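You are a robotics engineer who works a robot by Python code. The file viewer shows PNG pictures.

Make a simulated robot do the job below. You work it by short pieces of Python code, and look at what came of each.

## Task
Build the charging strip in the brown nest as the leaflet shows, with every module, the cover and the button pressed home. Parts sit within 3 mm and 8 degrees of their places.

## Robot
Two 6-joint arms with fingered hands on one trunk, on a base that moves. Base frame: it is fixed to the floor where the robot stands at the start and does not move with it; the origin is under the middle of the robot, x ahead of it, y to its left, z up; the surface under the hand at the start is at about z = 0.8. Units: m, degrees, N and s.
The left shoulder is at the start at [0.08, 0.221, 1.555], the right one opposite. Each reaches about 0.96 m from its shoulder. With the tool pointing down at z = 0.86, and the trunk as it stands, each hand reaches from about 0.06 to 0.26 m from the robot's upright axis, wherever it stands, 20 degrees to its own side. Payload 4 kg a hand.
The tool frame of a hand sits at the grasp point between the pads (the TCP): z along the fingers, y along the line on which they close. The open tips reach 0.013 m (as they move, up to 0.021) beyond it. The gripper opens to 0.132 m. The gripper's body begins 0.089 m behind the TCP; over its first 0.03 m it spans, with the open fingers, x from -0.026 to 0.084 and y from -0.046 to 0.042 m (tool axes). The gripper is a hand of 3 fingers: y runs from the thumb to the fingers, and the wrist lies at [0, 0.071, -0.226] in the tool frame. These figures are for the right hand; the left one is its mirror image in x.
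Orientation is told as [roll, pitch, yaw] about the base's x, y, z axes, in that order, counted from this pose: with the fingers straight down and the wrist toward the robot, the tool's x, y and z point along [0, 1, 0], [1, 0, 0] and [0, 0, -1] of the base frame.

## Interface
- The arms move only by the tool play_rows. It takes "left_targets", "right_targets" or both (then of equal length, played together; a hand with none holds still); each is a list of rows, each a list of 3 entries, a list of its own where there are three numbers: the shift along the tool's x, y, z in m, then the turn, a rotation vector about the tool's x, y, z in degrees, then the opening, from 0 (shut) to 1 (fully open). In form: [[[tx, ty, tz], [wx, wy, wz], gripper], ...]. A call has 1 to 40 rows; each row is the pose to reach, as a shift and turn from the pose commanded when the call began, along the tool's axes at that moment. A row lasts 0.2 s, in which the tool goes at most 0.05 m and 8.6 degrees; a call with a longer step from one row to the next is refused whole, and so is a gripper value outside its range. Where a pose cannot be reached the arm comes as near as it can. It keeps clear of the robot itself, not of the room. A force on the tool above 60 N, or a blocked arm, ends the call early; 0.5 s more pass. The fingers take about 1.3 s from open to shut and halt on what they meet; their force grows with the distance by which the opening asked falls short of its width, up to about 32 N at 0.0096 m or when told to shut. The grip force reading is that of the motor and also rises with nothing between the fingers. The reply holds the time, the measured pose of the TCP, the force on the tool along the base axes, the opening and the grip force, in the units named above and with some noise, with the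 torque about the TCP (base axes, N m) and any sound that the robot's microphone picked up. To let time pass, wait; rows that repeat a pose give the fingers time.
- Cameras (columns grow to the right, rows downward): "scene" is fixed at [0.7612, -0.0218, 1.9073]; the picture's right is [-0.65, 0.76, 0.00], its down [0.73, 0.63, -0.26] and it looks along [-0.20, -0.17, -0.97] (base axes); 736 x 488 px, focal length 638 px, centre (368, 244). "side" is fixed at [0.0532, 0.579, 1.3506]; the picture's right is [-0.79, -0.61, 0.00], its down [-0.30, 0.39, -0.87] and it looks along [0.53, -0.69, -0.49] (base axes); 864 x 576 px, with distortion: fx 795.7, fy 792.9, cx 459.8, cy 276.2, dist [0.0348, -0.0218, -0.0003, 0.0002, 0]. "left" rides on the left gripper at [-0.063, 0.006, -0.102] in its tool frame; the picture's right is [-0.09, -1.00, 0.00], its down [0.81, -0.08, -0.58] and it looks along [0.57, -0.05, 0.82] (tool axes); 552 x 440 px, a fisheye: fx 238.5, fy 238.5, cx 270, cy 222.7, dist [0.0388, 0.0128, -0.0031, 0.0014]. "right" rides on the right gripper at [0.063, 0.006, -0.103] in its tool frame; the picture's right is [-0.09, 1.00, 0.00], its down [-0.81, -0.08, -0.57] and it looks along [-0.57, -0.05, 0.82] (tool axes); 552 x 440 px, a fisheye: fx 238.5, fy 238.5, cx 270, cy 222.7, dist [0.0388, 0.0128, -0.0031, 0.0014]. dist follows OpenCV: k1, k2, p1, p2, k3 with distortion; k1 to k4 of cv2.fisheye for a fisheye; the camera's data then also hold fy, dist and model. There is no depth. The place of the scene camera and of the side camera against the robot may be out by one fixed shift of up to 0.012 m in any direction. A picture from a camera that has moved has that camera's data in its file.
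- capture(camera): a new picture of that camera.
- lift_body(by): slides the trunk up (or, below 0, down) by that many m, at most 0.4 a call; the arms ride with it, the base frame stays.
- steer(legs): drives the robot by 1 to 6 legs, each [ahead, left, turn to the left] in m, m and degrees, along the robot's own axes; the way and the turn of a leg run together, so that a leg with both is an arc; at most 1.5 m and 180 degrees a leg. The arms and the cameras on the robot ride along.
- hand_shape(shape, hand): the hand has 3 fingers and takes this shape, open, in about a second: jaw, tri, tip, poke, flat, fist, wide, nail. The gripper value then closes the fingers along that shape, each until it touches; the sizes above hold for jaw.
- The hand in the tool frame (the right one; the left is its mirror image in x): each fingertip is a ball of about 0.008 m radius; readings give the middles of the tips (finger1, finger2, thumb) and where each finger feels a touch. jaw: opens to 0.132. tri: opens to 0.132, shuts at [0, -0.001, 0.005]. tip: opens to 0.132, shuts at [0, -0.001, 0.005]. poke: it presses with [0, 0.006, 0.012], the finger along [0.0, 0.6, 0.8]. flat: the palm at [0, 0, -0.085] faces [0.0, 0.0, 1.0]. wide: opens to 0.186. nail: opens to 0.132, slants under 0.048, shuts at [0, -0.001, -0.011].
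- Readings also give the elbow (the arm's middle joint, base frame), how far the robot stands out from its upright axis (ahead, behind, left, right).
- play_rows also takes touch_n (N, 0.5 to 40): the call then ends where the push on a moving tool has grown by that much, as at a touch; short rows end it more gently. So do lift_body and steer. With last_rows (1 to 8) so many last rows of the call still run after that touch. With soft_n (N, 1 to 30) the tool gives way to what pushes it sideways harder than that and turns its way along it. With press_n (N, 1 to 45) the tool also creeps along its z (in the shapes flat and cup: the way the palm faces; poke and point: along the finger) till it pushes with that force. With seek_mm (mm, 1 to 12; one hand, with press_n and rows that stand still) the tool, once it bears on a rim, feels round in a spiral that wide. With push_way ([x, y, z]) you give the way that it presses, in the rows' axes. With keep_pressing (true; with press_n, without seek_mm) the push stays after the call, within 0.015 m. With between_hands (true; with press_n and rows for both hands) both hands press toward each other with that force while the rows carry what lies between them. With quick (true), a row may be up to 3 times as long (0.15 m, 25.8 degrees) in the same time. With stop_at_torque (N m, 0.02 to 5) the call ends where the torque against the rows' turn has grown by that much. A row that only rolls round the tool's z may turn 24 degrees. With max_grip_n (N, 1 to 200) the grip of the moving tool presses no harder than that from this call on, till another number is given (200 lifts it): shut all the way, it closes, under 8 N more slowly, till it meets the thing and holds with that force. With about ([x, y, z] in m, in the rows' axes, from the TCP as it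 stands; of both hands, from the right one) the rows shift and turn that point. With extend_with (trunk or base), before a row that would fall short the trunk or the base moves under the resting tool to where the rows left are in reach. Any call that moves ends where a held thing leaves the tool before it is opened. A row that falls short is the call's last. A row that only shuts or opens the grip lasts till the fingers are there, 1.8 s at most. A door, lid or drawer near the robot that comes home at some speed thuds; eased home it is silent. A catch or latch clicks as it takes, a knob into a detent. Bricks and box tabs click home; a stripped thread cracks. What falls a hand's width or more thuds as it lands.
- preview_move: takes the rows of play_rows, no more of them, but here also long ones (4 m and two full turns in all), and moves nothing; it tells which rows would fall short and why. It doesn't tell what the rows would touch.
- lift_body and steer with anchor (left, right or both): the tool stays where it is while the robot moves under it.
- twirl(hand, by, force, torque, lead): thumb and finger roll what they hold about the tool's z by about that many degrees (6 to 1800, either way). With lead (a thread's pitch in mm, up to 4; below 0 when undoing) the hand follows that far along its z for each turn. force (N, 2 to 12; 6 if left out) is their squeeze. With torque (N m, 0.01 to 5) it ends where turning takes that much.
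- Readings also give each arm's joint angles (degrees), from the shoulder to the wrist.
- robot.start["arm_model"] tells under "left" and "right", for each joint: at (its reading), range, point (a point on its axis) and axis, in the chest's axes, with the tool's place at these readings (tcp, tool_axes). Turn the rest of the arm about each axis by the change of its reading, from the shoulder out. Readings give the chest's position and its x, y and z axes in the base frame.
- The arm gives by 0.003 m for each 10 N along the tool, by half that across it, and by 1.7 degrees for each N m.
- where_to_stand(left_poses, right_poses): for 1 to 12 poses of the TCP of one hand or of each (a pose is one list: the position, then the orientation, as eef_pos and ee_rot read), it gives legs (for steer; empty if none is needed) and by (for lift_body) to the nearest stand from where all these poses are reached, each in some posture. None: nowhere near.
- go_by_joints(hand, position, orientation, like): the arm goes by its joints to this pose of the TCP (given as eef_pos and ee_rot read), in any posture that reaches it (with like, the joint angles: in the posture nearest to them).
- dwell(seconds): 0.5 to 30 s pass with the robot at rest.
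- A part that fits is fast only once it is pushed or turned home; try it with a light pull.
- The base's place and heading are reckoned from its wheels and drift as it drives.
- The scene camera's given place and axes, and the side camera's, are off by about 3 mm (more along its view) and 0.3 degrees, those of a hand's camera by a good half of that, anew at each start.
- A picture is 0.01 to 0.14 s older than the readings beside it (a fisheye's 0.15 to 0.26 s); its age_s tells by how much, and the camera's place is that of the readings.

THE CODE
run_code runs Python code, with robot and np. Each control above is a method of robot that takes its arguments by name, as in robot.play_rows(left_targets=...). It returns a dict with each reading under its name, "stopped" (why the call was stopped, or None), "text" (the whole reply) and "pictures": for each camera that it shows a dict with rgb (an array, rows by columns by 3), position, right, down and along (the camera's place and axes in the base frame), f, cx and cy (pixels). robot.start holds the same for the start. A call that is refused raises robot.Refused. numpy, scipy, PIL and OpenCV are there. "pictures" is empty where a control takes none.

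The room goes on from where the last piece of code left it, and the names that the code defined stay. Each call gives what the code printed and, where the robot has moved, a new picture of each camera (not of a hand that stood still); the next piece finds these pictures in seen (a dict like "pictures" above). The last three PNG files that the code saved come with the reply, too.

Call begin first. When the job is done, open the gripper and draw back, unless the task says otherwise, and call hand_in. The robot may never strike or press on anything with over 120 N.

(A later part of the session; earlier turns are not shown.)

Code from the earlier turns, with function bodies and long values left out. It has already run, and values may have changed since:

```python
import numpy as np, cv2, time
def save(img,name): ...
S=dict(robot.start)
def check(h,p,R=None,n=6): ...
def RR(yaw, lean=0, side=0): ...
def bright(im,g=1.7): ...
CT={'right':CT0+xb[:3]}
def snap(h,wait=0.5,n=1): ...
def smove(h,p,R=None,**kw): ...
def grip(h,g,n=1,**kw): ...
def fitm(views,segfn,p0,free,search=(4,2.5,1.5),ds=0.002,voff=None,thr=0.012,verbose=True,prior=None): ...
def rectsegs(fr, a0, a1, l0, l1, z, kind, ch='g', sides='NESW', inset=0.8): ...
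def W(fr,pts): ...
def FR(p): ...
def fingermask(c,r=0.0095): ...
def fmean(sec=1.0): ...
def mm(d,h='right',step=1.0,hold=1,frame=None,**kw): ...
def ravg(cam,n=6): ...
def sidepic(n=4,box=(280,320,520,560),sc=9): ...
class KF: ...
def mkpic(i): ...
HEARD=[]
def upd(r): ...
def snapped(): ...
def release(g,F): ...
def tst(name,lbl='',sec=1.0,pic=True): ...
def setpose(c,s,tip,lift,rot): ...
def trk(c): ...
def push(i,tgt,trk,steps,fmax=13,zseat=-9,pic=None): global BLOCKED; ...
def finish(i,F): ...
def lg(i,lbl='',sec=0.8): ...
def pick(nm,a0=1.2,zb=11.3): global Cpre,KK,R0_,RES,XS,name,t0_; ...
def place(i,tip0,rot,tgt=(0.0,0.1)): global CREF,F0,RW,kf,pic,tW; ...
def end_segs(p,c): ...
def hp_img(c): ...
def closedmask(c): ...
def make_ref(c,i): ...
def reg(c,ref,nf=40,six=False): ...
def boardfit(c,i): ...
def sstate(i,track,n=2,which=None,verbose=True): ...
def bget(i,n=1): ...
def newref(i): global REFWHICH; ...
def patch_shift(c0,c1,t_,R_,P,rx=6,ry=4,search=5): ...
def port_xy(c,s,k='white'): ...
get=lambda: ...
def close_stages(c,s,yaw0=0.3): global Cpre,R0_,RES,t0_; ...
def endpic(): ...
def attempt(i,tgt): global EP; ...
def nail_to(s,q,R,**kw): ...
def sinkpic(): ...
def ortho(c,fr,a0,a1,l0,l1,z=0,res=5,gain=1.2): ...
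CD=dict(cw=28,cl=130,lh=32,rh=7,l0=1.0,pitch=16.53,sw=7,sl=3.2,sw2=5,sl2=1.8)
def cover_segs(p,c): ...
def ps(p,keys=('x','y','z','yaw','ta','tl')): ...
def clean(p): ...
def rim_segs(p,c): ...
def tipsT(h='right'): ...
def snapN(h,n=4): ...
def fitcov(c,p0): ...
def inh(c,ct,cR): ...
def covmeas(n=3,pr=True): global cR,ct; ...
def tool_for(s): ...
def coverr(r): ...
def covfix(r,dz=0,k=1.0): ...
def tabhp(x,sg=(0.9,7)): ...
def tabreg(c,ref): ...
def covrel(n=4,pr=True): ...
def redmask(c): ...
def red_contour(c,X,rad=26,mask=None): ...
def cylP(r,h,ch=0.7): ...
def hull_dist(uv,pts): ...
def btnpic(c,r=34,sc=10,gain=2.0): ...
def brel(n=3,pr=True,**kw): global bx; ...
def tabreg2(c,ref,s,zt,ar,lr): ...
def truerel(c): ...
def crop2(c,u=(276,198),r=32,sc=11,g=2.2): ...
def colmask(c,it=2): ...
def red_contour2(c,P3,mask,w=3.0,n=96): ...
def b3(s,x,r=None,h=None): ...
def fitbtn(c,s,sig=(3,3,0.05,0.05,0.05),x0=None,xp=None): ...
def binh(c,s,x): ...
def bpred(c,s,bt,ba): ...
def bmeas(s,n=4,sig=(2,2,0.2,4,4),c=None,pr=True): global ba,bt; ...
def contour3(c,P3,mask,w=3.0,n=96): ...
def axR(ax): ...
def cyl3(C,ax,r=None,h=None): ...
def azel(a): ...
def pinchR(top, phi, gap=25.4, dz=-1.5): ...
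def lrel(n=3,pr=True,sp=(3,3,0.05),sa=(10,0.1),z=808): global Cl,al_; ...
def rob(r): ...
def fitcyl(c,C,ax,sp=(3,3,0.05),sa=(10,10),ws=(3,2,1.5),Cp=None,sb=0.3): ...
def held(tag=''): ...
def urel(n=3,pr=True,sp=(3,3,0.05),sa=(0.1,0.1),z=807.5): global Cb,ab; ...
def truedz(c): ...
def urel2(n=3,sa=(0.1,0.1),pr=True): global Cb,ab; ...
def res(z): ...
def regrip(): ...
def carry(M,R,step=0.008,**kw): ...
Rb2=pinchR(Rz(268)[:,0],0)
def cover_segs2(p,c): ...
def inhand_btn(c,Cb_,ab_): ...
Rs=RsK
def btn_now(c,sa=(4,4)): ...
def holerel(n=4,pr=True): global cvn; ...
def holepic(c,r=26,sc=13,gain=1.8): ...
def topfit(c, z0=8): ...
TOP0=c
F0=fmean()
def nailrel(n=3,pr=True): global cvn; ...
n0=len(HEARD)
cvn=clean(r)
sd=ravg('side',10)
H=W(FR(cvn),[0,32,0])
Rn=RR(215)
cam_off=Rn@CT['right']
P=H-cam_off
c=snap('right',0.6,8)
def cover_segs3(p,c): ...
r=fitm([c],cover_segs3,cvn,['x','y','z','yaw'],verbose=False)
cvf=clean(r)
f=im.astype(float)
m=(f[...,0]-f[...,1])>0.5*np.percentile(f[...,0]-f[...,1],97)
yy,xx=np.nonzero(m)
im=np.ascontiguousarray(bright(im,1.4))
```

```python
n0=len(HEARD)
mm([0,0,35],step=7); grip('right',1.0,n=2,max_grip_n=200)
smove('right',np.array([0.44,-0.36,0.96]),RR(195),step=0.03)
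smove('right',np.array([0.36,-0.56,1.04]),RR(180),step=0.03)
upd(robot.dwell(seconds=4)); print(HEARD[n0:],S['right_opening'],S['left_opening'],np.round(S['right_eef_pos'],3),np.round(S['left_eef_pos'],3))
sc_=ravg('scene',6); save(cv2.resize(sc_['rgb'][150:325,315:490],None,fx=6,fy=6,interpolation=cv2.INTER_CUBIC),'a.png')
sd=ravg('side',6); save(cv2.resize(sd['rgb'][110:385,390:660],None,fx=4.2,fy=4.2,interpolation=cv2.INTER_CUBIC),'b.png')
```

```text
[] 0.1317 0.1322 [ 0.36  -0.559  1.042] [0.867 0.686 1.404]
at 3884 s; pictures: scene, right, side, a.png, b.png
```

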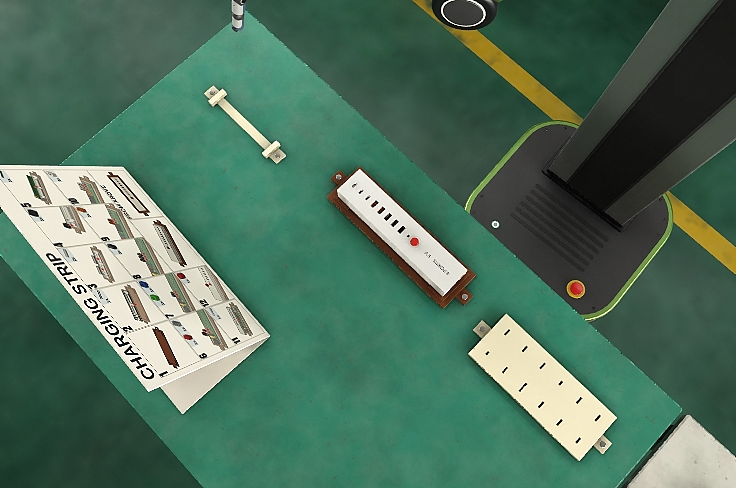

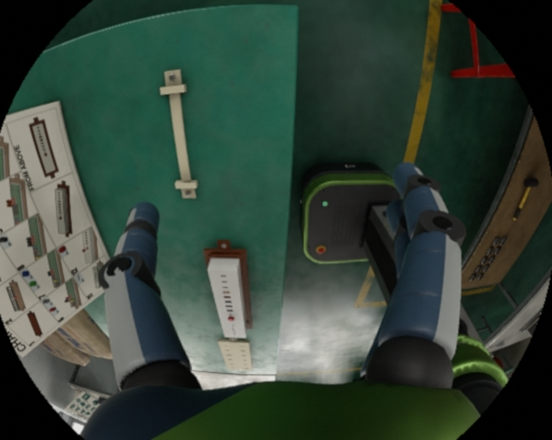

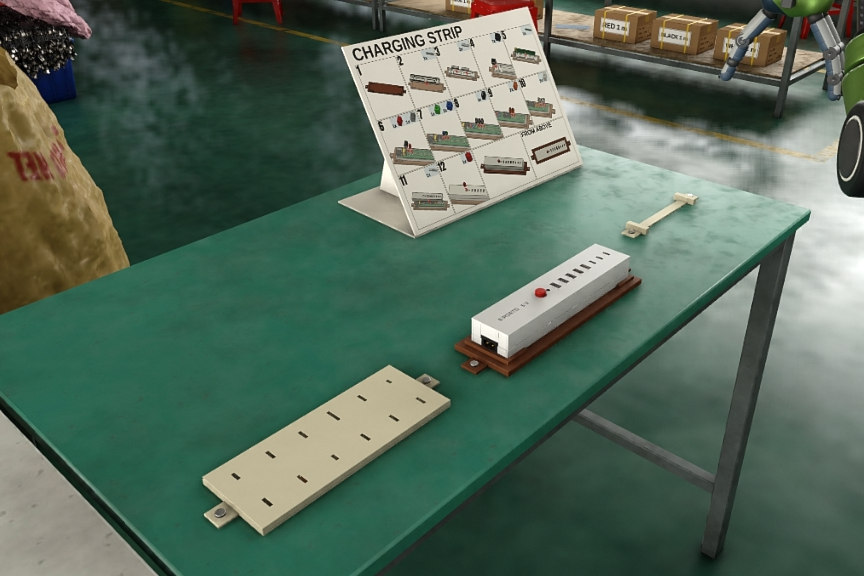

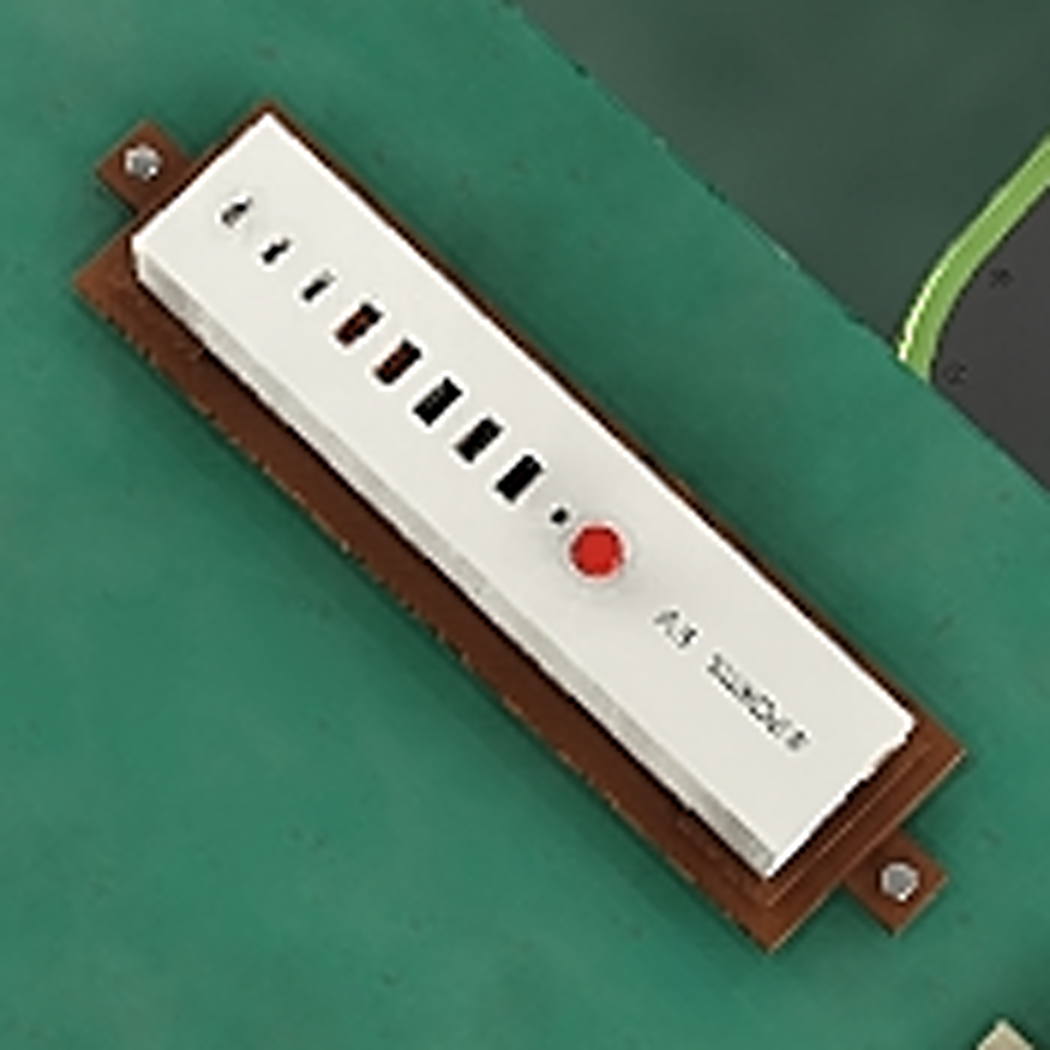

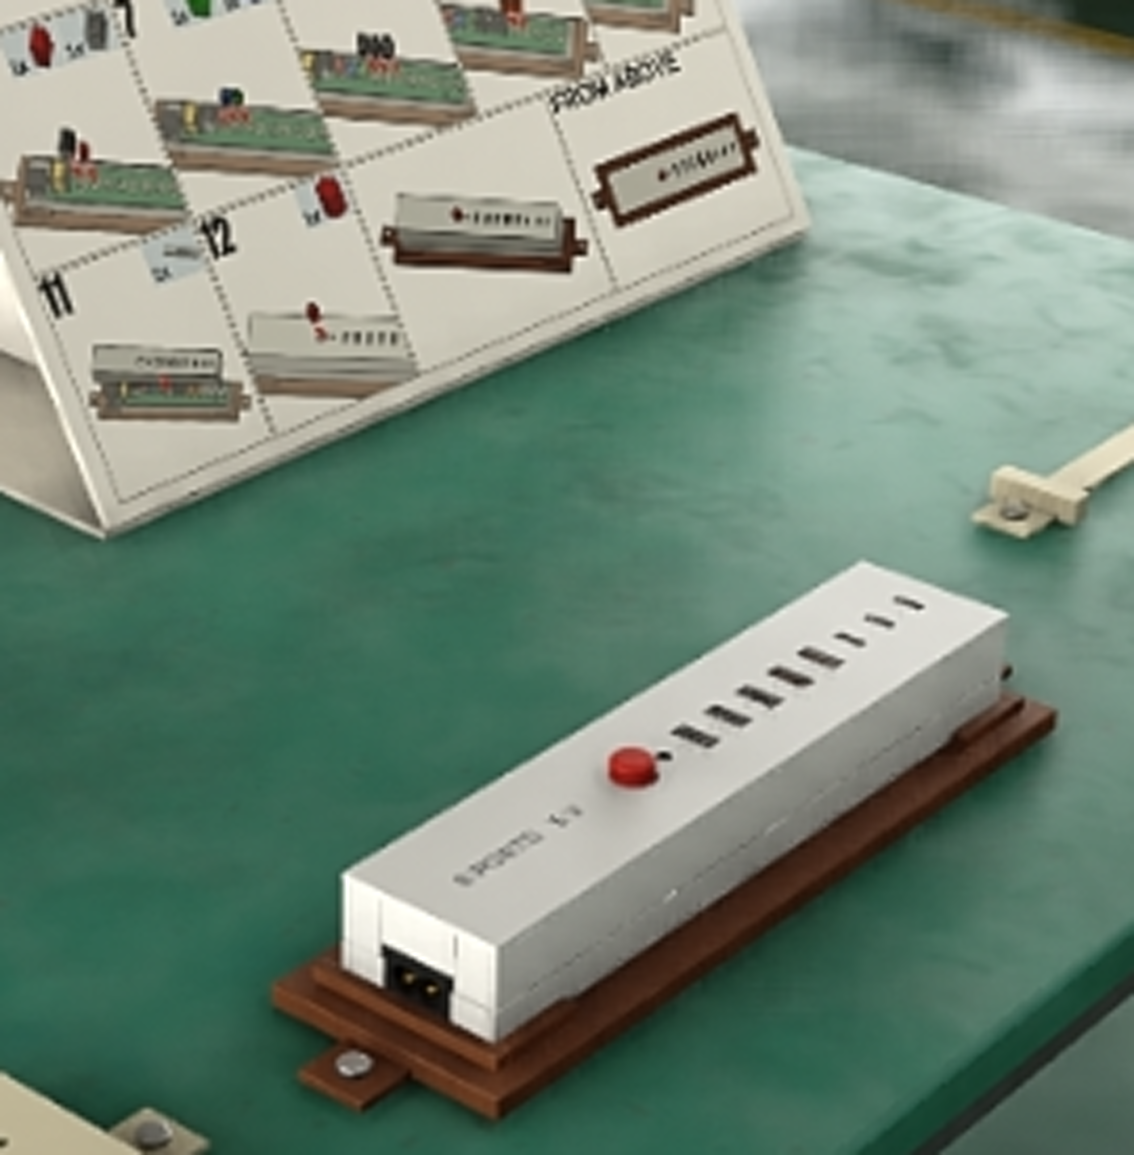

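Request:
hand_in()

```text
Handed in.
```

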